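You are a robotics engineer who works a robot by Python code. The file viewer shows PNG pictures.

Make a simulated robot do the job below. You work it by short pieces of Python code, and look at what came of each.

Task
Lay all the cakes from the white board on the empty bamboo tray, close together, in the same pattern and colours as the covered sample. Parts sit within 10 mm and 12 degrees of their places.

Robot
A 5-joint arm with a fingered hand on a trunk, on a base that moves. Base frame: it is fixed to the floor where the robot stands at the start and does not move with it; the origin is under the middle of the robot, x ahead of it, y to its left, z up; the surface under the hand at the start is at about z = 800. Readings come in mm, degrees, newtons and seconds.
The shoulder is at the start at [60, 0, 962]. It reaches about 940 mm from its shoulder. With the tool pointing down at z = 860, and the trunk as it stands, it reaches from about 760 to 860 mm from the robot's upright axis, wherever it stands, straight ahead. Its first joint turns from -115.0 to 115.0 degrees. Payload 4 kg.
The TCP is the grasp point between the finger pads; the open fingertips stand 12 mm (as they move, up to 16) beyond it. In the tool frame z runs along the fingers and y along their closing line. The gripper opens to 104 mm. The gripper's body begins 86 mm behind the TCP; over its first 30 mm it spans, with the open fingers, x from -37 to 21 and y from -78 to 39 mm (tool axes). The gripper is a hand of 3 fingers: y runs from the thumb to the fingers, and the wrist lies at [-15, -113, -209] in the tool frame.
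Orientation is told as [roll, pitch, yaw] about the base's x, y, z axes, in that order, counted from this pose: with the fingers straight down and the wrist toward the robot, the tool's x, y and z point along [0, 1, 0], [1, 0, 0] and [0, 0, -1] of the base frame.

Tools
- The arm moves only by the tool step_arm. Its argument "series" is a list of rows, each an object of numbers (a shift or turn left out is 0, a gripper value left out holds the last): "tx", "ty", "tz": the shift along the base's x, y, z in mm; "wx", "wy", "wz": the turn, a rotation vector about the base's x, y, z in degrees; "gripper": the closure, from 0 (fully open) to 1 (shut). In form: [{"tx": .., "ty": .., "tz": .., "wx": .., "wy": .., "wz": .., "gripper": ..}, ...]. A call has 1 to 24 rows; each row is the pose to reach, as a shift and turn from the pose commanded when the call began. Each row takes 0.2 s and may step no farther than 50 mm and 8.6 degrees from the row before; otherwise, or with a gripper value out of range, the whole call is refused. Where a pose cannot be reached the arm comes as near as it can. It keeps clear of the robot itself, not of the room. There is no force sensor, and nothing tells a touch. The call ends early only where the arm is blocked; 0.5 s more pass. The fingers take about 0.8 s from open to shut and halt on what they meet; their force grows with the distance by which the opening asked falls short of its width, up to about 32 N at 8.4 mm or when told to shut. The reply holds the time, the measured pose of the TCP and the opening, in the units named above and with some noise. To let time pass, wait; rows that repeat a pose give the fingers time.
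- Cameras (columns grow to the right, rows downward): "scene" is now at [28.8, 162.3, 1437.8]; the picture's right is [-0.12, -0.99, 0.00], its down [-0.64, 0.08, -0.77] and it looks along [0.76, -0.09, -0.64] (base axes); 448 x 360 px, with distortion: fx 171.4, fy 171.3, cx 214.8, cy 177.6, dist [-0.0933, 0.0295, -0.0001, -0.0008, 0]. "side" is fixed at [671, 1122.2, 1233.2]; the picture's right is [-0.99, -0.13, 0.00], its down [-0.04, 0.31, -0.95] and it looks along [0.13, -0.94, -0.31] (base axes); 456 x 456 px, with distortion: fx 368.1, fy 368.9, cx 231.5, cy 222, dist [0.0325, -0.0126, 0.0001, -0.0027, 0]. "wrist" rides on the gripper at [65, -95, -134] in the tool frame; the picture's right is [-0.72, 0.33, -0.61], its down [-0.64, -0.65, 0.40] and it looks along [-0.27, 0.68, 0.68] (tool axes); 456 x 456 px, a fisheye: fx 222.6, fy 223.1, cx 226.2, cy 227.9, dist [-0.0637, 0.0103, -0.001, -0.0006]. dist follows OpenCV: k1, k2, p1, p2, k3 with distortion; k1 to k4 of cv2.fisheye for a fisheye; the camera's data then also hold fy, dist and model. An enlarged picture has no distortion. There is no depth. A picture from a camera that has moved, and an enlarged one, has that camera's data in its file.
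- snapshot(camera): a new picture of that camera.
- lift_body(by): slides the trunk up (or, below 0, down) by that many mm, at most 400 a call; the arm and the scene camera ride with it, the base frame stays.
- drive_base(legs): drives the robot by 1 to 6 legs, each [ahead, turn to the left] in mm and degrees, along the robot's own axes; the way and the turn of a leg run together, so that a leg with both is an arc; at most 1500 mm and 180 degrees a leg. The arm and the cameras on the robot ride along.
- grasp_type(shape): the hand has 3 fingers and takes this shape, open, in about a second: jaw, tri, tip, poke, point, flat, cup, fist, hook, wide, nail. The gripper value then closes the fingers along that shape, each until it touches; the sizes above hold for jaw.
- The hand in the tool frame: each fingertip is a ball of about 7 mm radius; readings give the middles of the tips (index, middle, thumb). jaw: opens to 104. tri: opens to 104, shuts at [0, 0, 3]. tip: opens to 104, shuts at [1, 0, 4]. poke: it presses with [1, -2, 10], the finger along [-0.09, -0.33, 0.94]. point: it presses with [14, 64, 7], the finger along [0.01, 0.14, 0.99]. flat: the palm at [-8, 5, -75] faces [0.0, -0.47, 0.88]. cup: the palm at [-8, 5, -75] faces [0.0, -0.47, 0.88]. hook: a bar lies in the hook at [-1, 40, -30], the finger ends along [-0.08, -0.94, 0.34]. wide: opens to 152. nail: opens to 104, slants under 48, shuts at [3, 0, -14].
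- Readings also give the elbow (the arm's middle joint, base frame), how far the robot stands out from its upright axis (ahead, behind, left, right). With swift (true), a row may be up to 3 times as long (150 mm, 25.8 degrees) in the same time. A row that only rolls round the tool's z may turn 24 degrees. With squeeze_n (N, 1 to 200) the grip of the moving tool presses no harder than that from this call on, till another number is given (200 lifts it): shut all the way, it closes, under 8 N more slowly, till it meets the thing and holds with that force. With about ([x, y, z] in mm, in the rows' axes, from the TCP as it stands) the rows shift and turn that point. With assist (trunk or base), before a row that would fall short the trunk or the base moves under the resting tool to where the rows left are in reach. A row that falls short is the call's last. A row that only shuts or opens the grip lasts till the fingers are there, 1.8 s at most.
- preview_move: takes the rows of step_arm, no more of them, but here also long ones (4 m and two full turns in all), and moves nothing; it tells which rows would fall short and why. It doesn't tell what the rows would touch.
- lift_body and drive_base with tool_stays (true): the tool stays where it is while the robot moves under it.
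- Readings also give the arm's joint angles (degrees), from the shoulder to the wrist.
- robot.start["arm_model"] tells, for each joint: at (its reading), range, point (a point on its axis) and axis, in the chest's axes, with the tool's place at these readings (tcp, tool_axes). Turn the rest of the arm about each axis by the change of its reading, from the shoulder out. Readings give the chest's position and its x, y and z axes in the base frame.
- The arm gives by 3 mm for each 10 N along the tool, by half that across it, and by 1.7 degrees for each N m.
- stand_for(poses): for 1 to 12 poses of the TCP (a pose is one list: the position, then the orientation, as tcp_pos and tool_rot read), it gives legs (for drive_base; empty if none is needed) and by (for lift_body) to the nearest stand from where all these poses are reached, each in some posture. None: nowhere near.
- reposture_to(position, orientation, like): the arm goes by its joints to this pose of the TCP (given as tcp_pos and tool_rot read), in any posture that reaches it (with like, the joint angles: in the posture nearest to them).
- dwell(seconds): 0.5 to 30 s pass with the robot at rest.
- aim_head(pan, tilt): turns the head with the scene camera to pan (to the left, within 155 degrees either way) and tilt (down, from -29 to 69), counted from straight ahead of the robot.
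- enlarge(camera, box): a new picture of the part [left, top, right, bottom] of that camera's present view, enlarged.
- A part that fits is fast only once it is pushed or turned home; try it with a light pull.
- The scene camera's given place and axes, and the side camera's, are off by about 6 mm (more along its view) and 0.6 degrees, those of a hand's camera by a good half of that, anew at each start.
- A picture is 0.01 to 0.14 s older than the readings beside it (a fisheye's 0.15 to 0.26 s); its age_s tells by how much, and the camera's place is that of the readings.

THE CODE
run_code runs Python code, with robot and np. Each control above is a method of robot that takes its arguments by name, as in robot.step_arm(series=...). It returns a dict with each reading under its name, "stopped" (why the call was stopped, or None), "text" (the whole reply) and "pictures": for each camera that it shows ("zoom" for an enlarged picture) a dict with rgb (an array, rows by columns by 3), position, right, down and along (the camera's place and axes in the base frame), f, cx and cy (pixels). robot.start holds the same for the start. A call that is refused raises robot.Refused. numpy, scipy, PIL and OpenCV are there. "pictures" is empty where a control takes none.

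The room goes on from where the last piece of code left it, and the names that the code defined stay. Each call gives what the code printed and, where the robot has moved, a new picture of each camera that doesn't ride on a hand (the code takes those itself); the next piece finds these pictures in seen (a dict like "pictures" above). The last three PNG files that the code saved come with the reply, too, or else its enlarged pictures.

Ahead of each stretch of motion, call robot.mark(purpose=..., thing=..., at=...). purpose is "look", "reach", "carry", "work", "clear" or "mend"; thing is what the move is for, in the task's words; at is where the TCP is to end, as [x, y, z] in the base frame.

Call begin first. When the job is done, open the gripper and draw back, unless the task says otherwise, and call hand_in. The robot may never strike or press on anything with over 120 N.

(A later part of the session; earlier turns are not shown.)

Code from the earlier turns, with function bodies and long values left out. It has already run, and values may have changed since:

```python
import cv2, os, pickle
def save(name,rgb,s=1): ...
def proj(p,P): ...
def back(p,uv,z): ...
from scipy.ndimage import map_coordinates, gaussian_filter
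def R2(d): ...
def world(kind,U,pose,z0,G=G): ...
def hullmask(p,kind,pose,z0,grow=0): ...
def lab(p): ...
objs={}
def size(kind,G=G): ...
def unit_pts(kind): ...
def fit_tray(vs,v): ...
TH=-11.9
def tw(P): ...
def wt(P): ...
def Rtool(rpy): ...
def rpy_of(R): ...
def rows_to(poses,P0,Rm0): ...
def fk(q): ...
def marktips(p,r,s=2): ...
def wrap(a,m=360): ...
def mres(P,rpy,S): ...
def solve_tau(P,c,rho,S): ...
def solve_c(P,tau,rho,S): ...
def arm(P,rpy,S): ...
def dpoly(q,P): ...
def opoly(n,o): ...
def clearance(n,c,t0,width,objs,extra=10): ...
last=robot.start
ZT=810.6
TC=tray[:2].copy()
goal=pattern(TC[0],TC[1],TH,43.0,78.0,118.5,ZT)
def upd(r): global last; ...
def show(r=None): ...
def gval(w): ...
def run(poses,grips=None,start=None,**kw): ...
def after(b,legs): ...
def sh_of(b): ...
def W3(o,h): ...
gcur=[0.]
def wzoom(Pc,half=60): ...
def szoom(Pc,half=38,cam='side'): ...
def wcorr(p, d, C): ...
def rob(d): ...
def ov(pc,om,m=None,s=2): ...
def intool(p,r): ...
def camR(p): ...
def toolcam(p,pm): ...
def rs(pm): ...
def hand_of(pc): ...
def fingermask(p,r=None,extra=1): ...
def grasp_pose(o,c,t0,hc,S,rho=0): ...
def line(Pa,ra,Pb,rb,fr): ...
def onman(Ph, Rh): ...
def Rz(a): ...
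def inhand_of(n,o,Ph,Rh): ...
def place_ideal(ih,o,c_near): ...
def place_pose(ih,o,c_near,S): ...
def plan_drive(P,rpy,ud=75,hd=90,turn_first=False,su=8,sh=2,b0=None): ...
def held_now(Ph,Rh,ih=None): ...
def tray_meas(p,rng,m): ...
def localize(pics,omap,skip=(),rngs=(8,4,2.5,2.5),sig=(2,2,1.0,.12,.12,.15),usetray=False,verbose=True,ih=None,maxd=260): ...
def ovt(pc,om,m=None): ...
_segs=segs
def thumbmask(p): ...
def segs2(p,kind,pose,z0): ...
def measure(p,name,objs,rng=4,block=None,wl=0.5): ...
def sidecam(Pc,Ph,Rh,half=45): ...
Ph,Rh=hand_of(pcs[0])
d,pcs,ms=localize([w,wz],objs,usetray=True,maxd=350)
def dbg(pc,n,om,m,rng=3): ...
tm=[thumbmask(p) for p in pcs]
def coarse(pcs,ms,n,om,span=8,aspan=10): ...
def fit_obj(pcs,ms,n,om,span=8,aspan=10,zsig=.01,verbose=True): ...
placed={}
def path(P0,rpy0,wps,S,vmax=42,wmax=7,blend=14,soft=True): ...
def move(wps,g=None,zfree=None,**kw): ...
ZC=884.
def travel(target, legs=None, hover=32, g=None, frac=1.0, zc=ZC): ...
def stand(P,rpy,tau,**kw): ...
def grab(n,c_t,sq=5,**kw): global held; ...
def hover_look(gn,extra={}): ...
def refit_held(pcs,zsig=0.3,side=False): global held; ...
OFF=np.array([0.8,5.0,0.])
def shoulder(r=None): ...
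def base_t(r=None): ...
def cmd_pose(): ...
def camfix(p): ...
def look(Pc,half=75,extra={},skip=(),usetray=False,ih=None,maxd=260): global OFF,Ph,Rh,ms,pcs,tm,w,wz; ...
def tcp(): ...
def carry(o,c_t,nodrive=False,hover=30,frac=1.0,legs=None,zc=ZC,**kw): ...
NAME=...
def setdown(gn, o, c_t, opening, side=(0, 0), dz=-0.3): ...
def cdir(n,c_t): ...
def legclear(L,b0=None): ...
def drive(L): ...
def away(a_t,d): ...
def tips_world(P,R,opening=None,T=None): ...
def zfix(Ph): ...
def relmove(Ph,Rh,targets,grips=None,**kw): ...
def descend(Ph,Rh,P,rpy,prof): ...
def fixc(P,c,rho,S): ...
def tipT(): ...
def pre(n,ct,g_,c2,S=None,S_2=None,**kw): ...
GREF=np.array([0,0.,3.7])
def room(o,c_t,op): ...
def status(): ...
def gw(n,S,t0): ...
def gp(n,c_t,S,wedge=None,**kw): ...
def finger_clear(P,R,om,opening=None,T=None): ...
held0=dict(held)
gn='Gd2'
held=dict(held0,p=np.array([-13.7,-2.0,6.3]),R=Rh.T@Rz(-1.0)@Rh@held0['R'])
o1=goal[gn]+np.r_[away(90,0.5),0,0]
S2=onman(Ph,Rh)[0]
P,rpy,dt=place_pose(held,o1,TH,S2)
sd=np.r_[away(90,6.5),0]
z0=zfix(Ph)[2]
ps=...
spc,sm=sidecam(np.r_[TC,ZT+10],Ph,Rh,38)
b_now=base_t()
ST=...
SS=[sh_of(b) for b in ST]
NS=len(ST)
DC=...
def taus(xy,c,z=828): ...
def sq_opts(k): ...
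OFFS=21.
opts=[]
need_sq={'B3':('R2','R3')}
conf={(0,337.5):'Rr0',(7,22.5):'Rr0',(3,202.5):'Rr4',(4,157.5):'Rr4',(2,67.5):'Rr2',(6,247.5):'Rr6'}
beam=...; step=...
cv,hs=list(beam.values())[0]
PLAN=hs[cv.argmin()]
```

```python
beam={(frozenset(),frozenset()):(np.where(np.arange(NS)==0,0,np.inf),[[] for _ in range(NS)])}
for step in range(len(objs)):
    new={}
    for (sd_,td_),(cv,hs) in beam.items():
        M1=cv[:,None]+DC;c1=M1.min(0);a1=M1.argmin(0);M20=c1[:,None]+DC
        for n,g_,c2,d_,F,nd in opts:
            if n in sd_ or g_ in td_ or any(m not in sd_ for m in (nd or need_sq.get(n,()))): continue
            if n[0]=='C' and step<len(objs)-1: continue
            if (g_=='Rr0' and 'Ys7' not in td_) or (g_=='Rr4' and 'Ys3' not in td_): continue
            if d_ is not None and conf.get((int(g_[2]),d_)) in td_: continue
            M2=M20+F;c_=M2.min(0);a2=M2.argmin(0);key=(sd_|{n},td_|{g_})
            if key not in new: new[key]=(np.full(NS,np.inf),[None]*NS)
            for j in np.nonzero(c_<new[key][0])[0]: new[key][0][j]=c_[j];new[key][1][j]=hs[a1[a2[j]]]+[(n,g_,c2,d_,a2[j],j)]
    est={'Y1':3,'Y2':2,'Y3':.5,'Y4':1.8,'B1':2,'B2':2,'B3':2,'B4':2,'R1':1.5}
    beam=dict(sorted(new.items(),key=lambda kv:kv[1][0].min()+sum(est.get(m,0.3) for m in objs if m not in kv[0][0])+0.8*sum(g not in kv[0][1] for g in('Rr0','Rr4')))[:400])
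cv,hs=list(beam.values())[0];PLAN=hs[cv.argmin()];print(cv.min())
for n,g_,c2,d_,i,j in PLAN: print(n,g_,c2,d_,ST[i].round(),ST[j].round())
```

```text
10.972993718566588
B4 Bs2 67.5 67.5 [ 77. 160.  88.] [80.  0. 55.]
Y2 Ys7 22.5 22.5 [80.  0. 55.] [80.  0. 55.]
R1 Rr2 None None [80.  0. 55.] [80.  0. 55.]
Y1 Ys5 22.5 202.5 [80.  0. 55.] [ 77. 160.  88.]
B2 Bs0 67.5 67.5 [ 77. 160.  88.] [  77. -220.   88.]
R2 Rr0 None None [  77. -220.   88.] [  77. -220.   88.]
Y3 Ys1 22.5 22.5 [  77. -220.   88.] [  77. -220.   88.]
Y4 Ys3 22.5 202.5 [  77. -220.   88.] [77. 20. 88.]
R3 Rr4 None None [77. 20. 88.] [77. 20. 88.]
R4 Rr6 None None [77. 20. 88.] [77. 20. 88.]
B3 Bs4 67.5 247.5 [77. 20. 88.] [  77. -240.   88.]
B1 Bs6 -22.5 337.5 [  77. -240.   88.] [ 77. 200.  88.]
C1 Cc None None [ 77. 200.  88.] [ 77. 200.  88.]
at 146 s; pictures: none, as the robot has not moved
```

```python
def push_ok(xy,c,d_):
    outer_f=abs(wrap(d_+TH-c))<90;rho=14.5 if outer_f else -16.5;ok=np.ones(NS,bool)
    for i,S in enumerate(SS):
        for P in(np.r_[xy,838],np.r_[xy-away(d_,25),838]):
            try: t=solve_tau(P,c,rho,S)
            except Exception: ok[i]=False;continue
            psi,dist=arm(P,[t,rho,c],S);ok[i]&=(abs(t)<32 and 284<dist<686 and ST[i][2]+TH-psi<110.5)
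    return ok
opts2=[];pk={}
for n,g_,c2,d_,F,nd in opts:
    if d_ is not None:
        if (g_,c2) not in pk: pk[g_,c2]=push_ok(goal[g_][:2]+away(d_,OFFS),c2+TH,d_)
        F=np.where(pk[g_,c2][None],F,np.inf)
    if np.isfinite(F).any(): opts2.append((n,g_,c2,d_,F,nd))
def search(opts,width=500):
    beam={(frozenset(),frozenset()):(np.where(np.arange(NS)==0,0,np.inf),[[] for _ in range(NS)])}
    for step in range(len(objs)):
        new={}
        for (sd_,td_),(cv,hs) in beam.items():
            M1=cv[:,None]+DC;c1=M1.min(0);a1=M1.argmin(0);M20=c1[:,None]+DC
            for n,g_,c2,d_,F,nd in opts:
                if n in sd_ or g_ in td_ or any(m not in sd_ for m in (nd or need_sq.get(n,()))): continue
                if n[0]=='C' and step<len(objs)-1: continue
                if (g_=='Rr0' and 'Ys7' not in td_) or (g_=='Rr4' and 'Ys3' not in td_): continue
                if d_ is not None and conf.get((int(g_[2]),d_)) in td_: continue
                M2=M20+F;c_=M2.min(0);a2=M2.argmin(0);key=(sd_|{n},td_|{g_})
                if key not in new: new[key]=(np.full(NS,np.inf),[None]*NS)
                for j in np.nonzero(c_<new[key][0])[0]: new[key][0][j]=c_[j];new[key][1][j]=hs[a1[a2[j]]]+[(n,g_,c2,d_,a2[j],j)]
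        beam=dict(sorted(new.items(),key=lambda kv:kv[1][0].min()+sum(est.get(m,0.3) for m in objs if m not in kv[0][0])+0.8*sum(g not in kv[0][1] for g in('Rr0','Rr4')))[:width])
    cv,hs=list(beam.values())[0];print(cv.min());return hs[cv.argmin()]
PLAN=search(opts2)
for n,g_,c2,d_,i,j in PLAN:
    s=''
    if d_ is not None: s=(taus(objs[n][:2],cdir(n,0))[i].round(1),taus(goal[g_][:2]+away(d_,OFFS),c2+TH)[j].round(1))
    print(n,g_,c2,d_,ST[i].round(),ST[j].round(),s)
```

```text
12.231933643493466
Y2 Ys7 22.5 22.5 [80. 40. 55.] [80. 40. 55.] (np.float64(-4.8), np.float64(-0.3))
R1 Rr6 None None [80. 40. 55.] [80. 40. 55.] 
B2 Bs4 67.5 247.5 [80. 40. 55.] [  77. -380.   88.] (np.float64(-7.6), np.float64(-8.7))
Y4 Ys3 22.5 202.5 [  77. -380.   88.] [  77. -220.   88.] (np.float64(19.6), np.float64(23.4))
R3 Rr4 None None [  77. -220.   88.] [  77. -220.   88.] 
R2 Rr0 None None [  77. -220.   88.] [  77. -220.   88.] 
B4 Bs6 -22.5 337.5 [  77. -220.   88.] [ 77. 240.  88.] (np.float64(10.3), np.float64(12.7))
B1 Bs2 67.5 67.5 [ 77. 240.  88.] [ 80. -80.  55.] (np.float64(-15.0), np.float64(-15.8))
Y1 Ys5 22.5 202.5 [ 80. -80.  55.] [ 77. 100.  88.] (np.float64(-11.3), np.float64(-7.4))
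R4 Rr2 None None [ 77. 100.  88.] [ 77. 100.  88.] 
B3 Bs0 67.5 67.5 [ 77. 100.  88.] [  77. -140.   88.] (np.float64(-18.6), np.float64(-22.5))
Y3 Ys1 22.5 22.5 [  77. -140.   88.] [  77. -140.   88.] (np.float64(10.7), np.float64(14.8))
C1 Cc None None [  77. -140.   88.] [  77. -140.   88.]
at 146 s; pictures: none, as the robot has not moved
```

```python
def travel(target,legs=None,hover=32,g=None,frac=None,zc=ZC):
    Pc,Rc=cmd_pose();r=rpy_of(Rc);up=[(np.r_[Pc[:2],zc],r[0],r[1])] if Pc[2]<zc-8 else []
    if legs:
        b0=base_t();b=after(b0,legs);P,rpy=target(sh_of(b));S=shoulder()
        qf=wt(R2(b0[2]-b[2])@(tw(P)[0]-b[:2])+b0[:2])[0]
        def pol(p): d=p[:2]-S[:2];return np.array([np.arctan2(d[1],d[0]),np.hypot(*d)])
        best=None
        for f in np.linspace(0,1,11):
            a=pol(Pc)*(1-f)+pol(qf)*f;q=S[:2]+a[1]*np.array([np.cos(a[0]),np.sin(a[0])]);rel=R2(-b0[2])@(tw(q)[0]-b0[:2]);pts=[];bb=b0
            for l,t in legs:
                pts+=[(lambda x:x[:2]+R2(x[2])@rel)(after(bb,[[l*s,t*s]])) for s in np.linspace(0,1,9)];bb=after(bb,[[l,t]])
            pts=np.array(pts);bad=max(0,np.max(250-np.hypot(*(pts-[879,614]).T)))+max(0,np.max(-135-pts[:,1]))+max(0,np.max(pts[:,1]-680))+max(0,np.max(pts[:,0]-930))
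            ln=np.linalg.norm(tw(Pc)[0]-pts[0])+np.linalg.norm(np.diff(pts,axis=0),axis=1).sum()+np.linalg.norm(tw(P)[0]-pts[-1])
            sc_=bad*100+ln-15*f
            if best is None or sc_<best[0]: best=(sc_,f,q,bad,pts)
        _,f,q,bad,pts=best;print('  swing',f,'hand',pts[0].round(),'->',pts[-1].round());assert bad<1
        wps=up+([(np.r_[q,zc],r[0]+(rpy[0]-r[0])*f,r[1]+(rpy[1]-r[1])*f)] if f>0 else [])
        if wps: move(wps,g,zfree=860,soft=False)
        drive(legs);up=[]
    P,rpy=target(shoulder());print('  target',P.round(1),np.round(rpy,1),'wrist',np.round(arm(P,rpy,shoulder())))
    move(up+[(np.r_[P[:2],max(zc-4,P[2]+hover+16)],rpy[0],rpy[1]),(P+[0,0,hover],rpy[0],rpy[1])],g,zfree=860)
def sq_target(g_,d_): return goal[g_]+np.r_[away(d_,OFFS),0,0]
def gp(n,c_t,S,t0=0,hc=14.5,rho=0,tau=None):
    if n[0] in 'YB': return grasp_pose(objs[n],cdir(n,c_t),t0,hc,S,rho)
    o=objs[n];Gp=W3(o,hc);P=Gp.copy()
    for i in range(3): c=solve_c(P,tau,rho,S);P=Gp-Rtool([tau,rho,c])@GREF
    return P,[tau,rho,solve_c(P,tau,rho,S)]
n,gn,c2,d_='Y2','Ys7',22.5,22.5
b0=base_t();L=[[-255,0],[0,55-b0[2]]];b=after(b0,L);print(b)
pre(n,0,sq_target(gn,d_),c2,sh_of(b))
P,rpy=gp(n,0,sh_of(b))
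robot.mark(purpose='reach',thing='yellow square cake on the white board',at=(P-OFF).round().tolist())
travel(lambda S:gp(n,0,S),L,g=gval(53))
grab(n,0)
carry(sq_target(gn,d_),c2,nodrive=True);room(sq_target(gn,d_),c2,49)
```

```text
[72.45834228 49.57642813 55.        ]
Y2 [ -5.2   0.  -18. ] psi -13.0 q1 101.5 wrist 691 tilt change 4.1 place wrist [  9. 489.]
   pick room [(47.2, 'Y1'), (33.6, 'Y1')] place room [(31.8, 'Gd0'), (1.7, 'Pd7')]
  swing 0.0 hand [569. 404.] -> [ 536. -138.]
Traceback (most recent call last):
  File "code51", line 34, in <module>
    travel(lambda S:gp(n,0,S),L,g=gval(53))
    ~~~~~~^^^^^^^^^^^^^^^^^^^^^^^^^^^^^^^^^
  File "code51", line 17, in travel
    _,f,q,bad,pts=best;print('  swing',f,'hand',pts[0].round(),'->',pts[-1].round());assert bad<1
                                                                                            ^^^^^
AssertionError
at 146 s; pictures: scene, side
```

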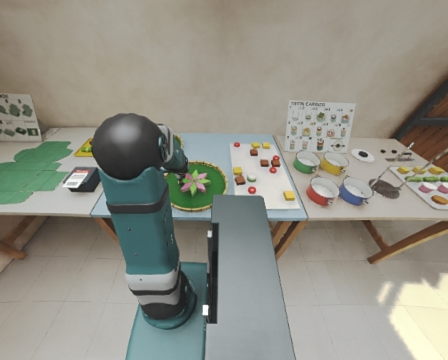

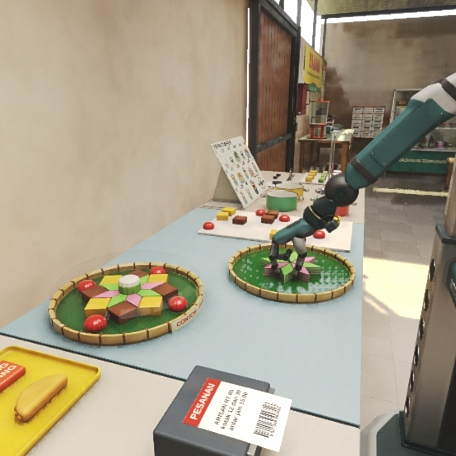

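```python
def travel(target,legs=None,hover=32,g=None,frac=None,zc=ZC):
    Pc,Rc=cmd_pose();r=rpy_of(Rc);up=[(np.r_[Pc[:2],zc],r[0],r[1])] if Pc[2]<zc-8 else []
    if legs:
        b0=base_t();b=after(b0,legs);P,rpy=target(sh_of(b));S=shoulder()
        qf=wt(R2(b0[2]-b[2])@(tw(P)[0]-b[:2])+b0[:2])[0]
        def pol(p): d=p[:2]-S[:2];return np.array([np.arctan2(d[1],d[0]),np.hypot(*d)])
        best=None;bs=[];bb=b0
        for l,t in legs: bs+=[after(bb,[[l*s,t*s]]) for s in np.linspace(0,1,9)];bb=after(bb,[[l,t]])
        for f in np.linspace(0,1,11):
          for fr in(0,0.5,1):
            a=pol(Pc)+(pol(qf)-pol(Pc))*[f,fr];q=S[:2]+a[1]*np.array([np.cos(a[0]),np.sin(a[0])]);rel=R2(-b0[2])@(tw(q)[0]-b0[:2])
            pts=np.array([x[:2]+R2(x[2])@rel for x in bs]);bad=max(0,np.max(250-np.hypot(*(pts-[879,614]).T)))+max(0,np.max(-125-pts[:,1]))+max(0,np.max(pts[:,1]-680))+max(0,np.max(pts[:,0]-930))
            ln=np.linalg.norm(tw(Pc)[0]-pts[0])+np.linalg.norm(np.diff(pts,axis=0),axis=1).sum()+np.linalg.norm(tw(P)[0]-pts[-1])
            sc_=bad*100+ln-15*(f+fr)
            if best is None or sc_<best[0]: best=(sc_,f,fr,q,bad,pts)
        _,f,fr,q,bad,pts=best;print('  swing',round(f,1),fr,'hand',pts[0].round(),'->',pts[-1].round());assert bad<1
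        ft=max(f,fr);wps=up+([(np.r_[q,zc],r[0]+(rpy[0]-r[0])*ft,r[1]+(rpy[1]-r[1])*ft)] if ft>0 else [])
        if wps: move(wps,g,zfree=860,soft=False)
        drive(legs);up=[]
    P,rpy=target(shoulder());print('  target',P.round(1),np.round(rpy,1),'wrist',np.round(arm(P,rpy,shoulder())))
    move(up+[(np.r_[P[:2],max(zc-4,P[2]+hover+16)],rpy[0],rpy[1]),(P+[0,0,hover],rpy[0],rpy[1])],g,zfree=860)
OFFS=23.
L=[[-312,0],[55,55-b0[2]]];b=after(b0,L);print(b,legclear(L))
pre(n,0,sq_target(gn,d_),c2,sh_of(b))
travel(lambda S:gp(n,0,S),L,g=gval(53))
grab(n,0)
carry(sq_target(gn,d_),c2,nodrive=True);room(sq_target(gn,d_),c2,49)
```

```text
[87.97558445 44.09294697 55.        ] 42.51234054998872
Y2 [ -5.1   0.  -18. ] psi -12.8 q1 101.4 wrist 675 tilt change 4.7 place wrist [ 10. 479.]
   pick room [(47.2, 'Y1'), (33.6, 'Y1')] place room [(33.5, 'Gd0'), (2.8, 'Pd7')]
  swing 0.2 0 hand [566. 433.] -> [ 564. -118.]
  clear of the table legs by 43
drove [[-312.0, 0.0], [55.0, -33.6]] -> [90.3 42.2 55.2] t 150.8
  target [ 854.8 -252.9  829.8] [ -5.   0. -18.] wrist [-25. 673.]
  look d [ 0.8 -1.6  0.3] hand [ 855.8 -253.9  861.7] [ -4.9   0.1 -17.9] - cmd [ 1.  -0.8 -0.7] OFF [0.4 2.9]
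Y2 coarse [0. 0. 0.] fit [ 0.2  0.1 -0.1 -0. ]
  off -2.8 corr [ -0.9   1.1 -31.9] [ -4.8   0.  -18. ]
  width 40.4 [[-0.4, 26.8, 4.7], [-9.2, -4.5, -52.0], [0.4, -28.4, 2.5]]
  look d [ 2.2 -0.6 -1.4] hand [ 855.5 -252.   827.1] [ -5.    0.1 -17.9] - cmd [ 0.6  0.7 -2.1] OFF [1.  3.6]
  hand-plan [ 0.6  0.8 -2.7]
Y2 coarse [-2.  2.  0.] fit [-1.2  0.9  0.2 -0. ]
  in hand [-0.3 -1.7  5.2]
  target [715.  183.9 826.1] [-0.1  0.1 10.5] wrist [ 10. 477.]
  look d [0.4 0.8 2.4] hand [713.6 184.3 859.2] [-0.2 -0.1 10.5] - cmd [-1.2  0.5  3.2] OFF [-0.2  4.1]
Y2 coarse [-1.  4. -2.] fit [-0.8  5.2 -2.6  0. ]
  tilt change 2.6 corr [  2.3  -5.3 -32.9]
  room [(34.5, 'Gd0'), (5.7, 'Pd7')] [(37.8, 'Gd0'), (2.6, 'Pd7')]
at 160 s; pictures: scene, side, a.png, b.png
```

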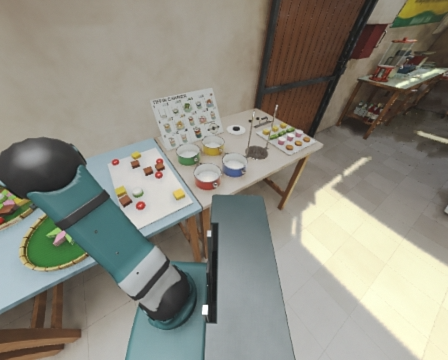

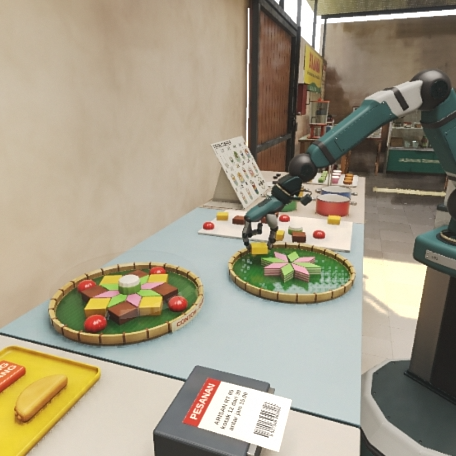

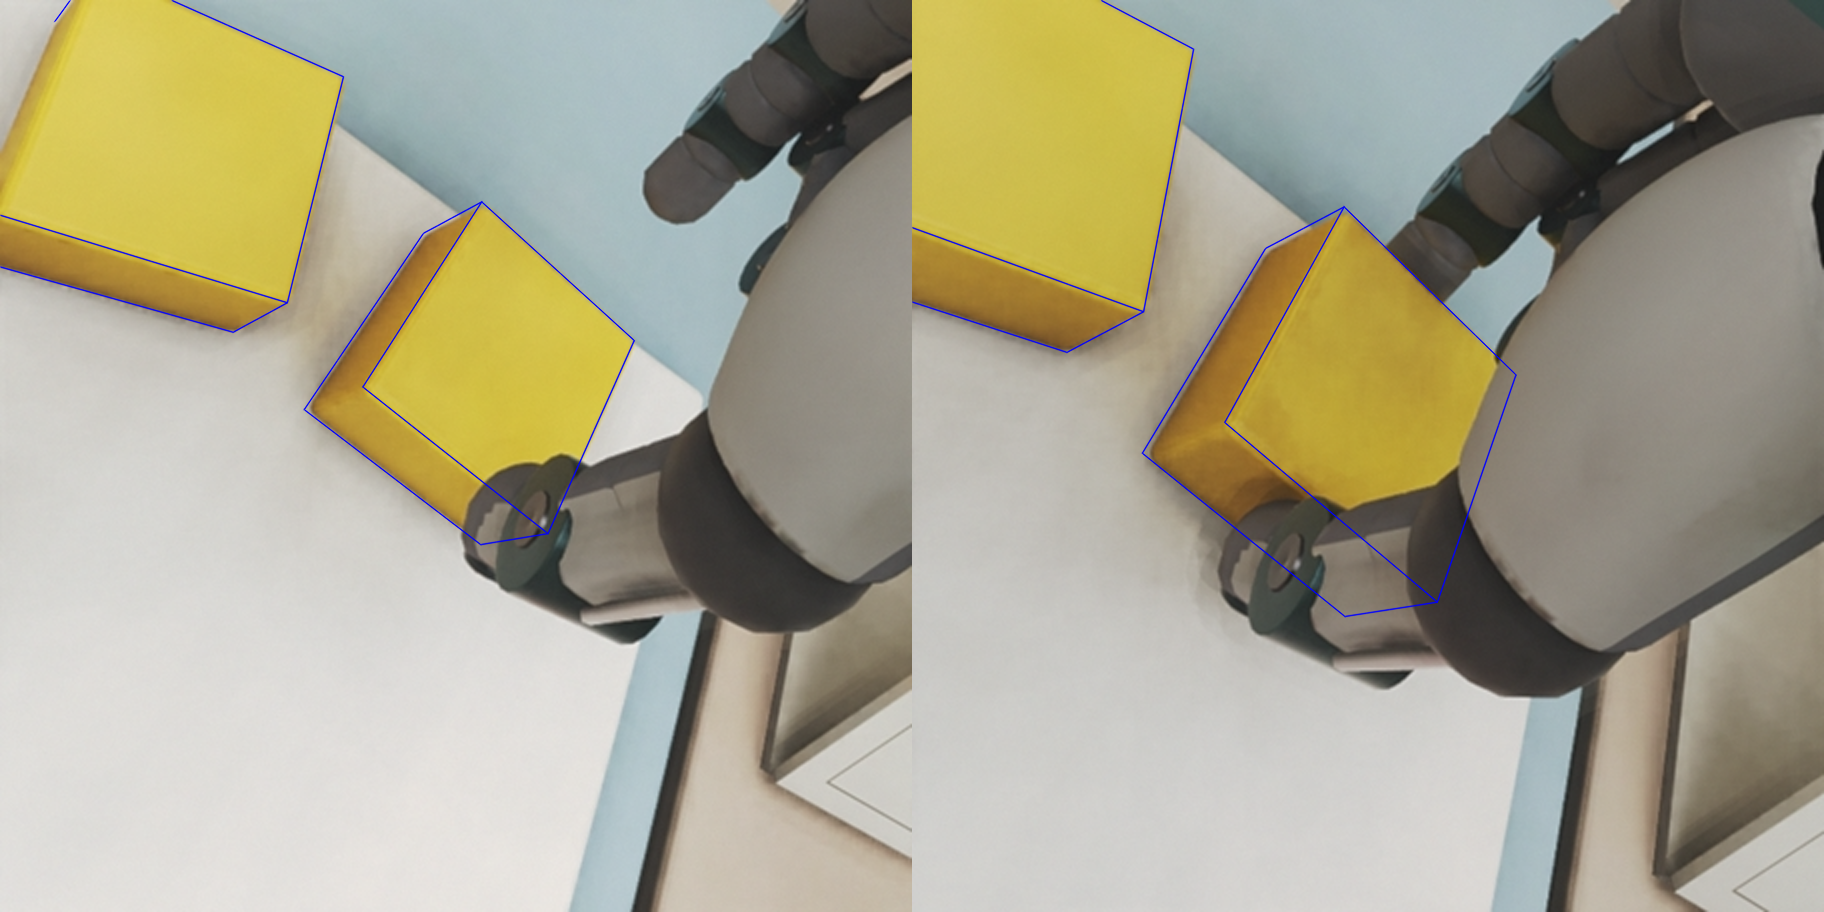

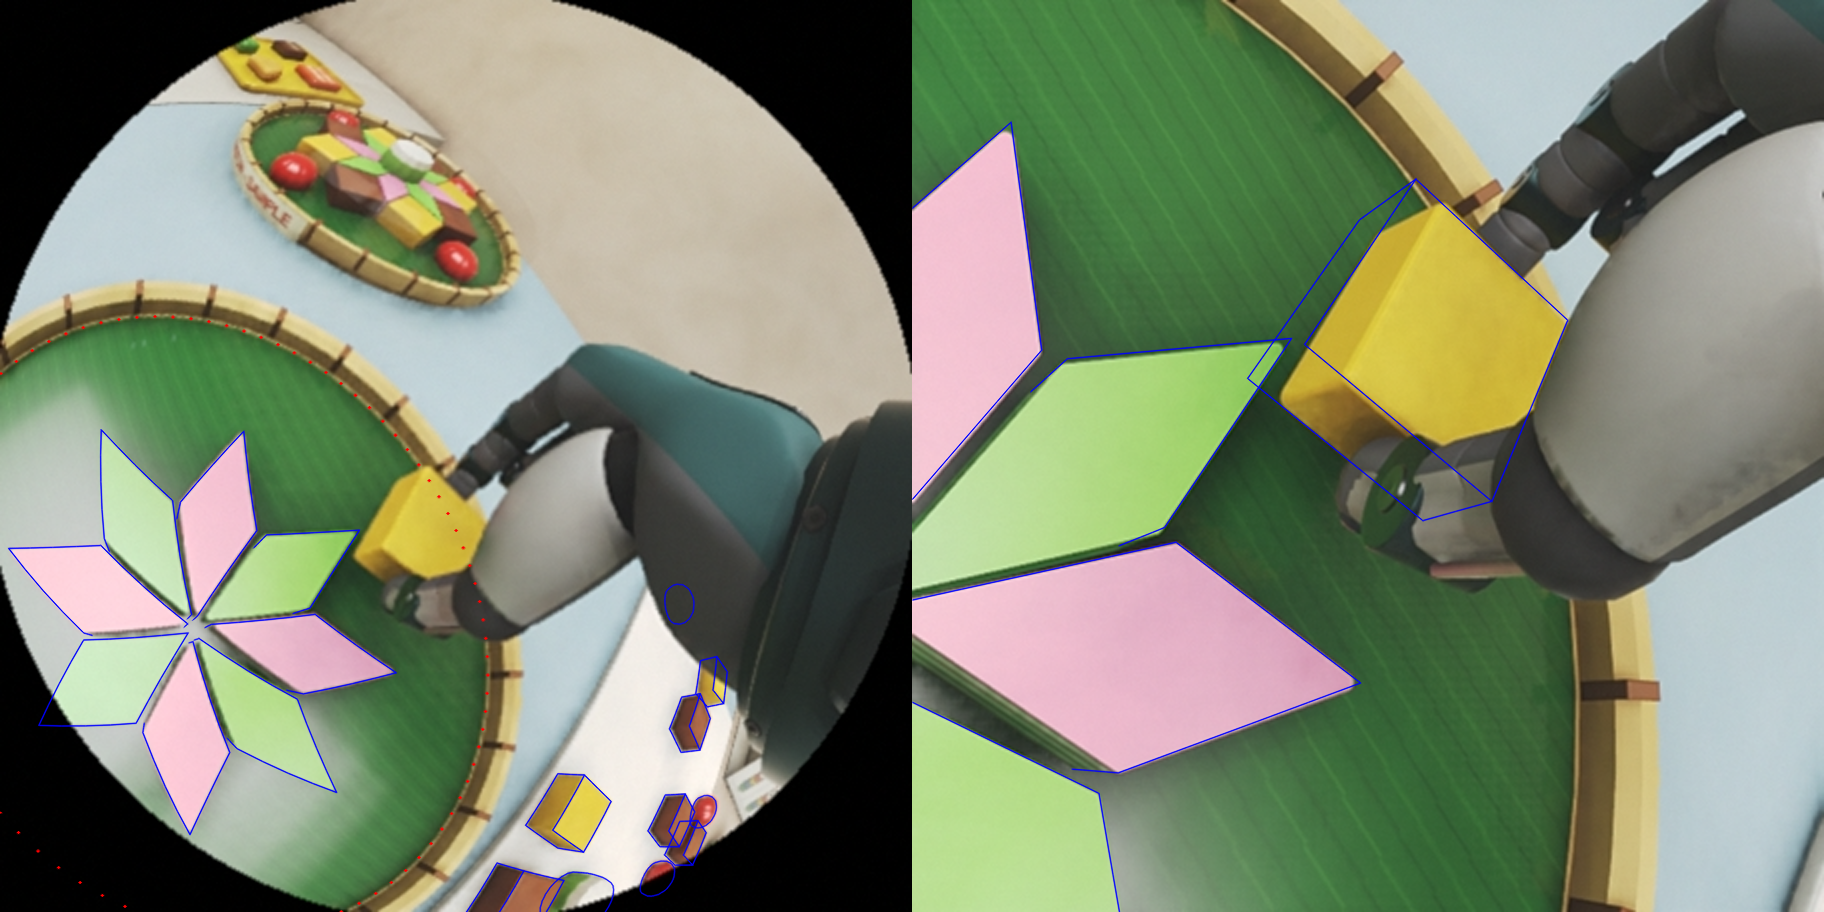

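```python
_coarse=coarse
def coarse(pcs,ms,n,om,span=8,aspan=10):
    kind=n[0];o=om[n].copy()
    if kind in 'PG' or kind=='C': return _coarse(pcs,ms,n,om,span,aspan)
    g=np.arange(-span,span+.1,1.);A=np.arange(-aspan,aspan+.1,2.) if kind!='R' else np.array([0.]);X,Y,AA=[v.ravel() for v in np.meshgrid(g,g,A,indexing='ij')];sc_=np.zeros(len(X));s_,h=size(kind)
    for pc,m in zip(pcs,ms):
        if pc.get('model')=='fisheye' and len(pcs)>1: continue
        L=lab(pc);H,Wd=L.shape[:2];m=m.copy();dist=np.linalg.norm(W3(o,10)-pc['position'])
        for k,ok in om.items():
            if k!=n and np.linalg.norm(W3(ok,10)-pc['position'])<dist and abs(ok[3]-o[3])<10 and np.hypot(*(ok[:2]-o[:2]))<120: m|=hullmask(pc,k[0],ok[:3],ok[3],1)
        uv=np.round(proj(pc,world(kind,np.array([[x,y,0.9] for x in(-.25,0,.25) for y in(-.25,0,.25)]),o[:3],o[3]))).astype(int)
        uv=[u for u in uv if 0<=u[0]<Wd and 0<=u[1]<H and not m[u[1],u[0]]]
        if len(uv)<3: continue
        ct=np.median([L[u[1],u[0]] for u in uv],0);ab=L[...,1:]-128;c0=ct[1:]-128
        dh=wrap(np.degrees(np.arctan2(ab[...,1],ab[...,0])-np.arctan2(c0[1],c0[0])));sat=np.hypot(ab[...,0],ab[...,1])/(L[...,0]+40)/(np.hypot(*c0)/(ct[0]+40))
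        sim=np.clip(1.5-abs(dh)/22,0,1)*np.clip((sat-0.5)/0.25,0,1)-0.5;sim[m>0]=0
        U=[];N=[];uc=proj(pc,W3(o,h/2))[0];px=np.linalg.norm(proj(pc,W3(o,h/2)+pc['right'])[0]-uc)
        for a,b,t in _segs(pc,kind,o[:3],o[3]):
            if t==0: continue
            for f in([0.5] if kind=='R' else np.linspace(0.2,0.8,6 if t==1 else 2)):
                u=a+(b-a)*f;q=proj(pc,world(kind,[u,u+(b-a)*.01],o[:3],o[3]));e=q[1]-q[0];e/=np.linalg.norm(e)+1e-9;nn=np.array([e[1],-e[0]]);U.append(u);N.append(nn*np.sign(nn@(q[0]-uc)))
        U=np.array(U);N=np.array(N);Q=U[:,:2]*s_;ca,sa=np.cos(np.radians(o[2]+AA))[:,None],np.sin(np.radians(o[2]+AA))[:,None]
        Pw=np.stack([o[0]+X[:,None]+ca*Q[:,0]-sa*Q[:,1],o[1]+Y[:,None]+sa*Q[:,0]+ca*Q[:,1],np.tile(o[3]+U[:,2]*h,(len(X),1))],-1);u0=proj(pc,Pw.reshape(-1,3)).reshape(len(X),-1,2)
        for k,sg in((-0.9,1),(-2.5,1),(0.5,-1),(2,-1)):
            u=u0+N*k*px;sc_+=sg*map_coordinates(sim,[u[...,1],u[...,0]],order=1,cval=0).sum(1)
    i=(sc_-0.01*(X**2+Y**2)-0.004*AA**2).argmax();return o+[X[i],Y[i],AA[i],0]
held=dict(held,p=np.array([-0.3,-1.7,5.2]),R=Rh.T@Rz(2.6)@Rh@held['R'])
oh=refit_held(pcs);print(held['p'].round(1))
spc,sm=sidecam(tcp(),Ph,Rh,38);save('c.png',np.hstack([dbg(pcs[1],'Y2',{'Y2':oh},tm[1]),ov(spc,{**placed,'Y2':oh})]))
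room(sq_target(gn,d_),c2,49)
```

```text
Y2 coarse [ 0.  0. -2.] fit [ 0.2 -0.4 -0.8  0. ]
[-0.7 -1.5  5.2]
  room [(31.4, 'Gd0'), (5.0, 'Pd7')] [(35.1, 'Gd0'), (1.9, 'Pd7')]
at 160 s; pictures: scene, side, c.png
```

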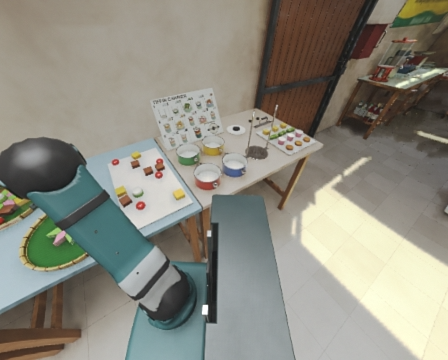

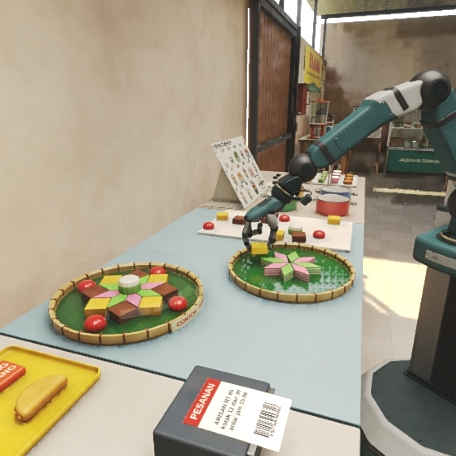

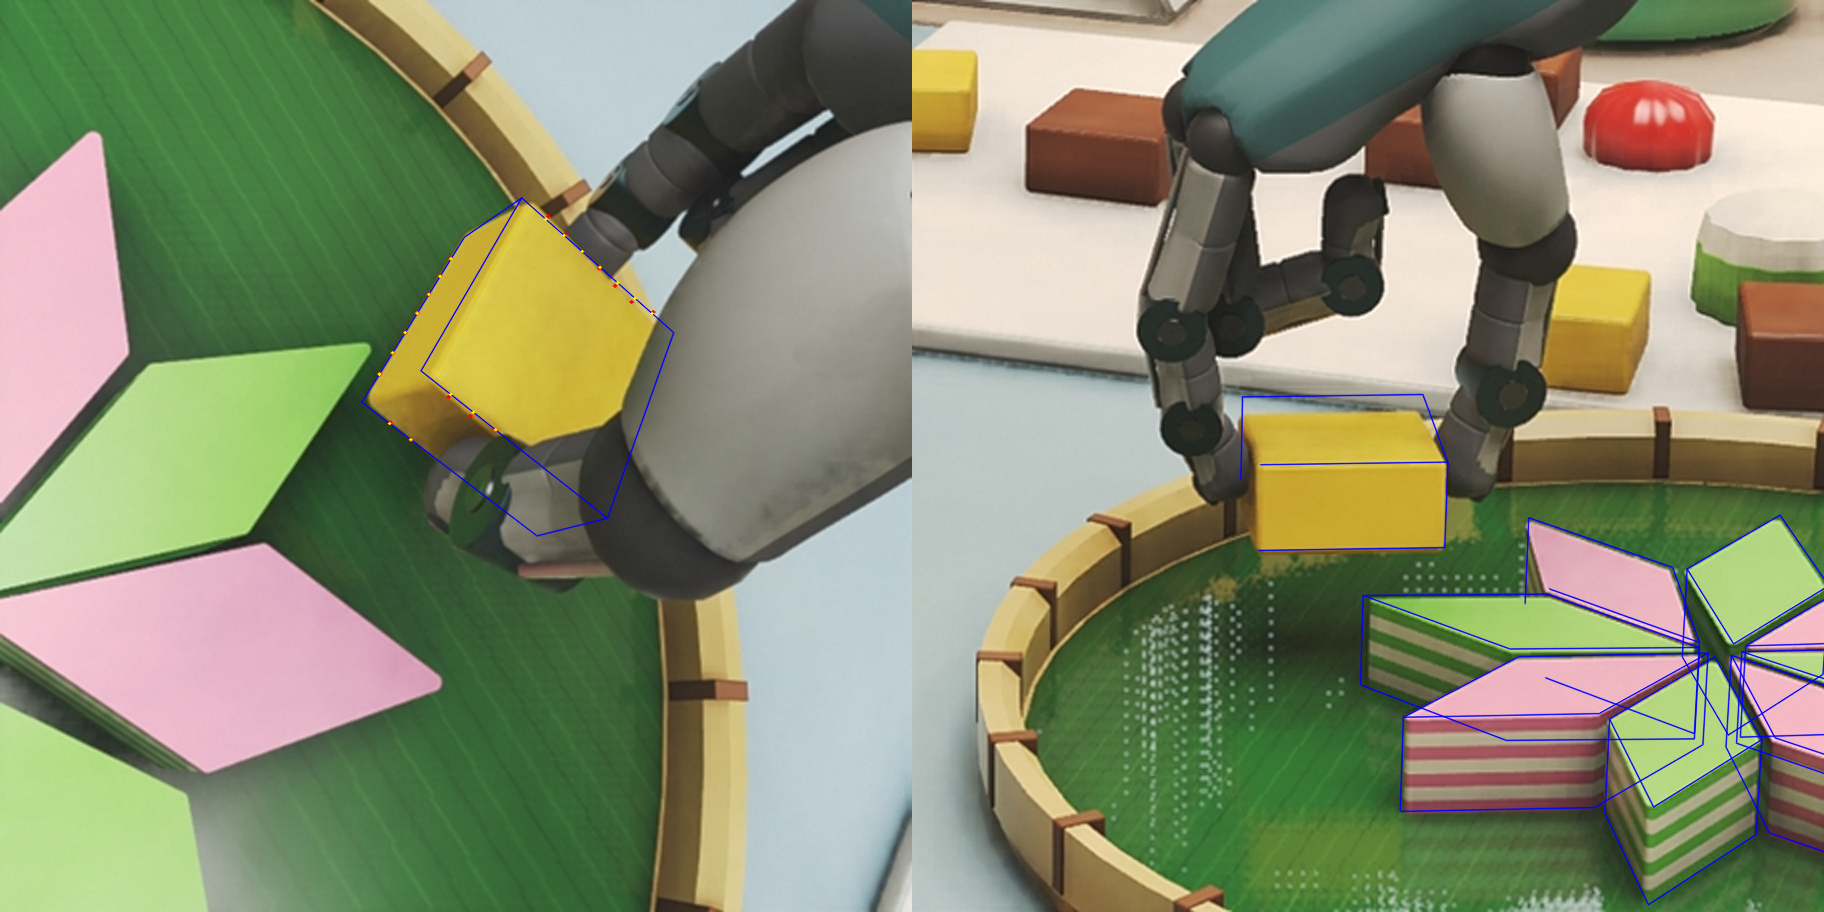

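```python
def guide(g_,d_):
    # unit vector from the guiding diamond toward the square
    a=22.5+45*int(g_[2]);return away(a+wrap(a-d_),1.)
def sq_down(g_,c2,d_,extra=0.):
    o=sq_target(g_,d_)+np.r_[away(d_,extra),0,0];setdown(g_,o,c2,48.5,side=guide(g_,d_)*2.0,dz=0.0)
def push_plan(g_,d_,zo=15.5,short=0.0):
    o=placed[g_];e=away(d_,1.);r0=rpy_of(Rh);c=r0[2];S2=onman(Ph,Rh)[0];T=np.array(last['fingertips'])[[0,2]]
    f_out=abs(wrap(d_+TH-c))<90;bo,bi=(T[0],T[1]) if f_out else (T[1],T[0]);ro,ri=(6.7,8.) if f_out else (7.6,7.)
    def pose(B,rho):
        P=B.copy()
        for i in range(4): t=solve_tau(P,c,rho,S2);P=B-Rtool([t,rho,c])@bo
        return P,Rtool([t,rho,c])
    B0=zfix(Ph)+Rh@bo;gap=(B0[:2]-o[:2])@e-21-ro
    B1=np.r_[o[:2]+e*(21+ro+max(gap,1.5)),ZT+zo];B2=np.r_[goal[g_][:2]+e*(21+ro+short),ZT+zo]
    rho=0
    while (lambda p:(p[0]+p[1]@bi)[2])(pose(B1,rho))<ZT+22+ri+2.5: rho+=0.5 if f_out else -0.5
    ps=[pose(B0+(B1-B0)*f,r0[1]+(rho-r0[1])*f) for f in(0.25,0.65,1.0)]
    ps+=[pose(B1+(B2-B1)*f,rho) for f in(0.16,0.42,0.68,0.88,0.98,1.0)]
    om={k:v for k,v in placed.items() if k!=g_};cl=[finger_clear(p,R,om,None,T) for p,R in ps]
    print('  rock',rho,'gap',round(gap,1),'push',(B2-B1).round(1),'least room',min(x[0] for x in cl),min(x[1] for x in cl),'wrist',np.round(arm(ps[2][0],rpy_of(ps[2][1]),S2)))
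    return ps,e
def push(g_,d_,**kw):
    ps,e=push_plan(g_,d_,**kw)
    robot.mark(purpose='work',thing='push the '+NAME[g_[0]]+' into its notch',at=(ps[-1][0]-OFF).round().tolist())
    relmove(Ph,Rh,ps)
    o=goal[g_];look(W3(o,12),usetray=True,extra={g_:o},skip=[g_]);print('  hand-plan',(Ph-ps[-1][0]).round(1))
    placed[g_]=fit_obj(pcs,tm,g_,{**placed,g_:o},span=6);print('  along, across',((placed[g_]-o)[:2]@e).round(1),((placed[g_]-o)[:2]@guide(g_,d_)).round(1))
    spc,sm=sidecam(np.r_[TC,ZT+10],Ph,Rh,55);save('c.png',np.hstack([ov(pcs[1],placed),ov(spc,placed)]))
sq_down(gn,c2,d_,0.7);_=push_plan(gn,d_)
```

```text
look d [ 1.6  0.1 -0.1] hand [715.6 185.8 826.7] [-0.8 -0.  11.5] - cmd [0.1 1.  0.6] OFF [-0.1  5.1]
  hand-plan [0.2 1.3 0.6] width 47.6
Ys7 coarse [0. 5. 2.] fit [-0.7  6.3  0.3  0. ]
  rock 15.5 gap 4.4 push [-26.9 -11.5   0. ] least room (16.7, 'Gd0') (2.8, 'Pd7') wrist [ 11. 547.]
at 162 s; pictures: scene, side, c.png
```

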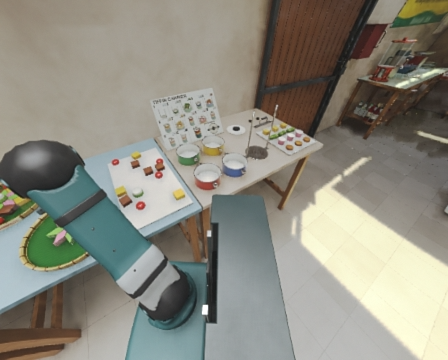

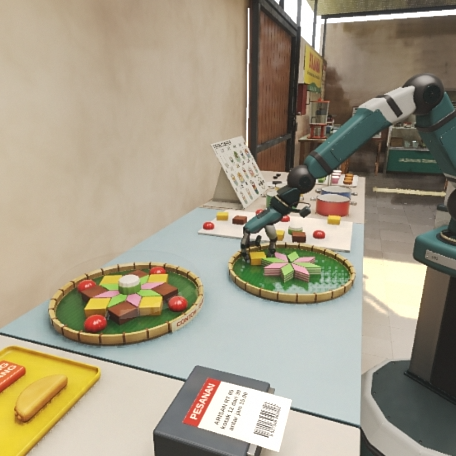

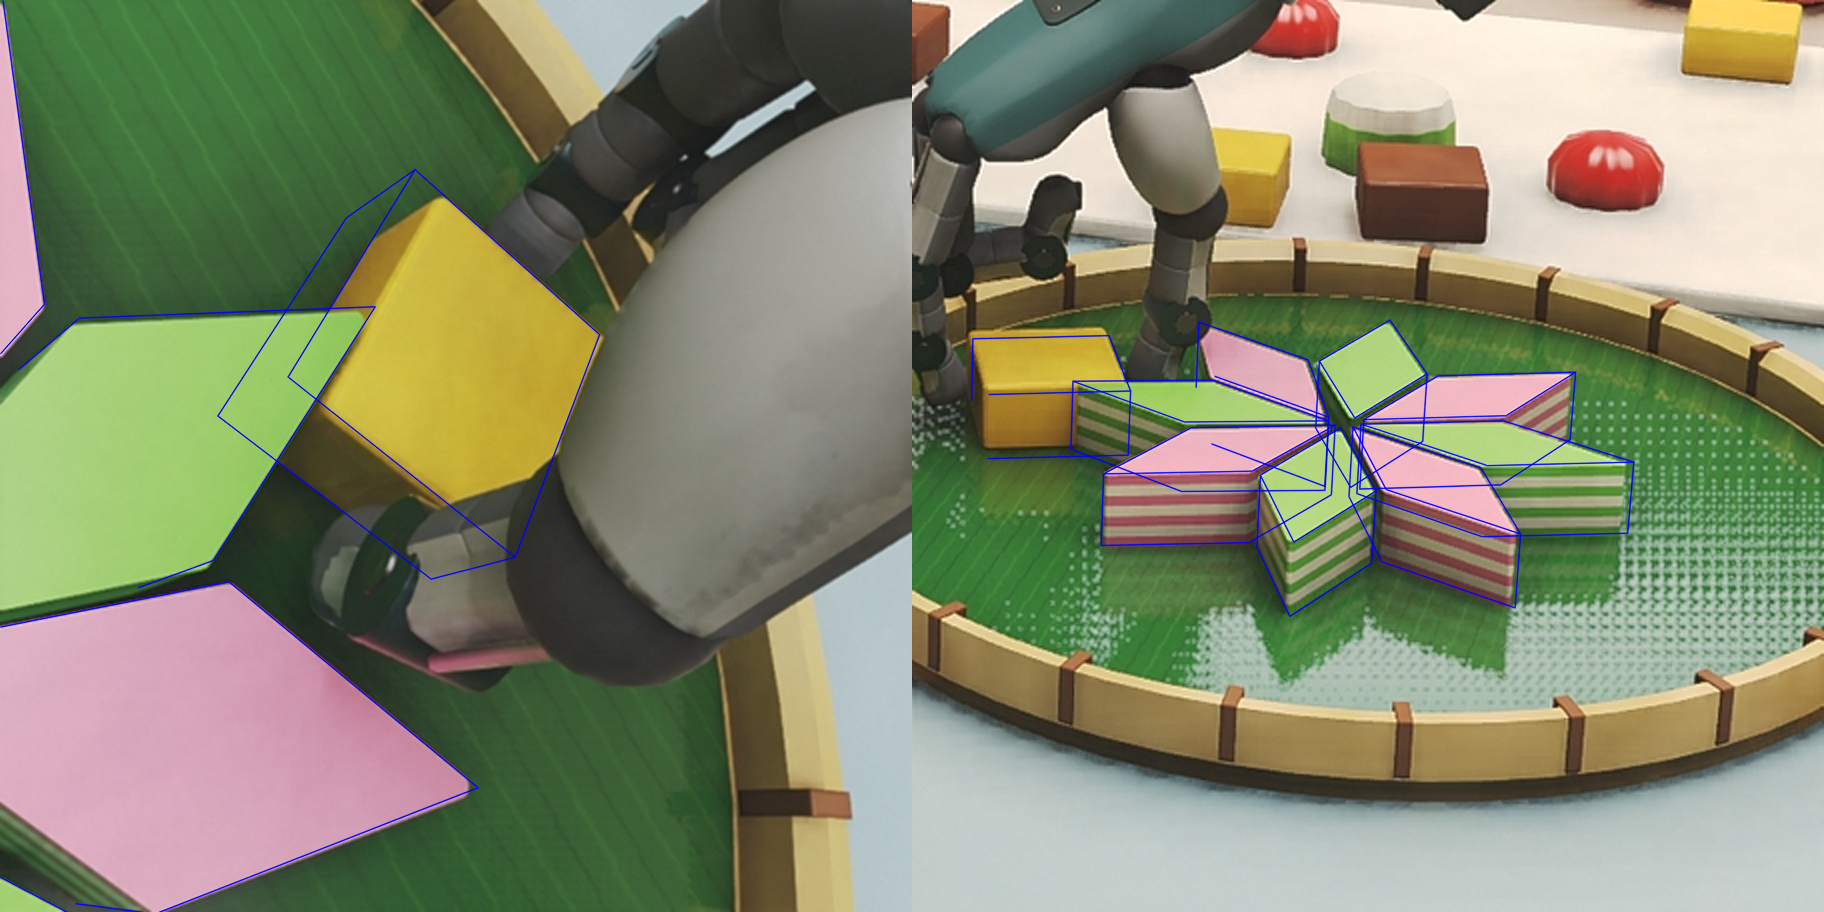

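```python
def coarse(pcs,ms,n,om,span=8,aspan=10):
    kind=n[0];o=om[n].copy()
    if kind in 'PG' or kind=='C': return _coarse(pcs,ms,n,om,span,aspan)
    V=[];s_,h=size(kind);U=unit_pts(kind)
    for pc,m in zip(pcs,ms):
        if pc.get('model')=='fisheye' and len(pcs)>1: continue
        L=lab(pc);H,Wd=L.shape[:2];m=m.copy();dist=np.linalg.norm(W3(o,10)-pc['position']);same=np.zeros_like(m)
        for k,ok in om.items():
            if k==n or np.hypot(*(ok[:2]-o[:2]))>150: continue
            if np.linalg.norm(W3(ok,10)-pc['position'])<dist and abs(ok[3]-o[3])<10 or ok[3]>o[3]+10: m|=hullmask(pc,k[0],ok[:3],ok[3],1)
        uv=np.round(proj(pc,world(kind,np.array([[x,y,0.9] for x in(-.25,0,.25) for y in(-.25,0,.25)]),o[:3],o[3]))).astype(int)
        uv=[u for u in uv if 0<=u[0]<Wd and 0<=u[1]<H and not m[u[1],u[0]]]
        if len(uv)<3: continue
        ct=np.median([L[u[1],u[0]] for u in uv],0);ab=L[...,1:]-128;c0=ct[1:]-128
        dh=wrap(np.degrees(np.arctan2(ab[...,1],ab[...,0])-np.arctan2(c0[1],c0[0])));sat=np.hypot(ab[...,0],ab[...,1])/(L[...,0]+40)/(np.hypot(*c0)/(ct[0]+40))
        sim=np.clip(1.6-abs(dh)/22,0,1)*np.clip((sat-(0.6 if kind=='Y' else 0.35))/0.2,0,1)-0.5
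        if kind=='R': sim[(L[...,0]>150)&(hullmask(pc,kind,o[:3],o[3])>0)&(cv2.erode(hullmask(pc,kind,o[:3],o[3]),np.ones((31,31),np.uint8))>0)]=0
        yy,xx=np.mgrid[:H,:Wd];Pf=back(pc,np.c_[xx.ravel(),yy.ravel()],ZT);Pt=back(pc,np.c_[xx.ravel(),yy.ravel()],ZT+20)
        rf=np.hypot(*(Pf[:,:2]-TC).T);rt=np.hypot(*(Pt[:,:2]-TC).T);rim=((np.maximum(rf,rt)>150)&(np.minimum(rf,rt)<170)).reshape(H,Wd)
        sim[rim]=np.minimum(sim[rim],0);sim[m>0]=0
        px=np.linalg.norm(proj(pc,W3(o,h/2)+pc['right'])[0]-proj(pc,W3(o,h/2))[0]);V.append((pc,(sim/px**2).astype(np.float32)))
    def score(d):
        W=world(kind,U,o[:3]+d,o[3]);s=-0.05*(d[0]**2+d[1]**2)-0.03*d[2]**2
        for pc,sim in V:
            uv=proj(pc,W);mk=np.zeros(sim.shape,np.uint8);cv2.fillConvexPoly(mk,cv2.convexHull(np.round(uv*16).astype(np.int32)),1,shift=4);s+=cv2.mean(sim,mk)[0]*cv2.countNonZero(mk)
        return s
    best=np.zeros(3)
    for st,sp,ast,asp in((1.5,span,3,aspan),(0.5,1.5,1,2)):
        g=np.arange(-sp,sp+.01,st);A=np.arange(-asp,asp+.01,ast) if kind!='R' else [0.]
        C=[best+[x,y,a] for x in g for y in g for a in A];best=C[int(np.argmax([score(d) for d in C]))]
    return o+np.r_[best,0]
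def side_for(o):
    global spc,sm
    spc,sm=sidecam(W3(o,10),Ph,Rh,40);return spc,sm
def fit_tray_obj(g_,o,span=4.5):
    side_for(o);return fit_obj(pcs+[spc],tm+[sm],g_,{**placed,g_:o},span=span,aspan=6)
o=sq_target(gn,d_)+np.r_[away(d_,.7),0,0]
fit_obj(pcs,tm,gn,{**placed,gn:o},span=6,aspan=6)
placed[gn]=fit_tray_obj(gn,o);_=push_plan(gn,d_)
save('c.png',np.hstack([ov(pcs[1],placed),ov(spc,placed)]))
```

```text
Ys7 coarse [ 0.5  1.  -1. ] fit [0.3 1.1 0.6 0. ]
Ys7 coarse [0.5 0.5 1. ] fit [0.4 1.1 0.8 0. ]
  rock 15.5 gap 4.3 push [-27.9  -6.2   0. ] least room (16.7, 'Gd0') (2.8, 'Pd7') wrist [ 10. 547.]
at 162 s; pictures: scene, side, c.png
```

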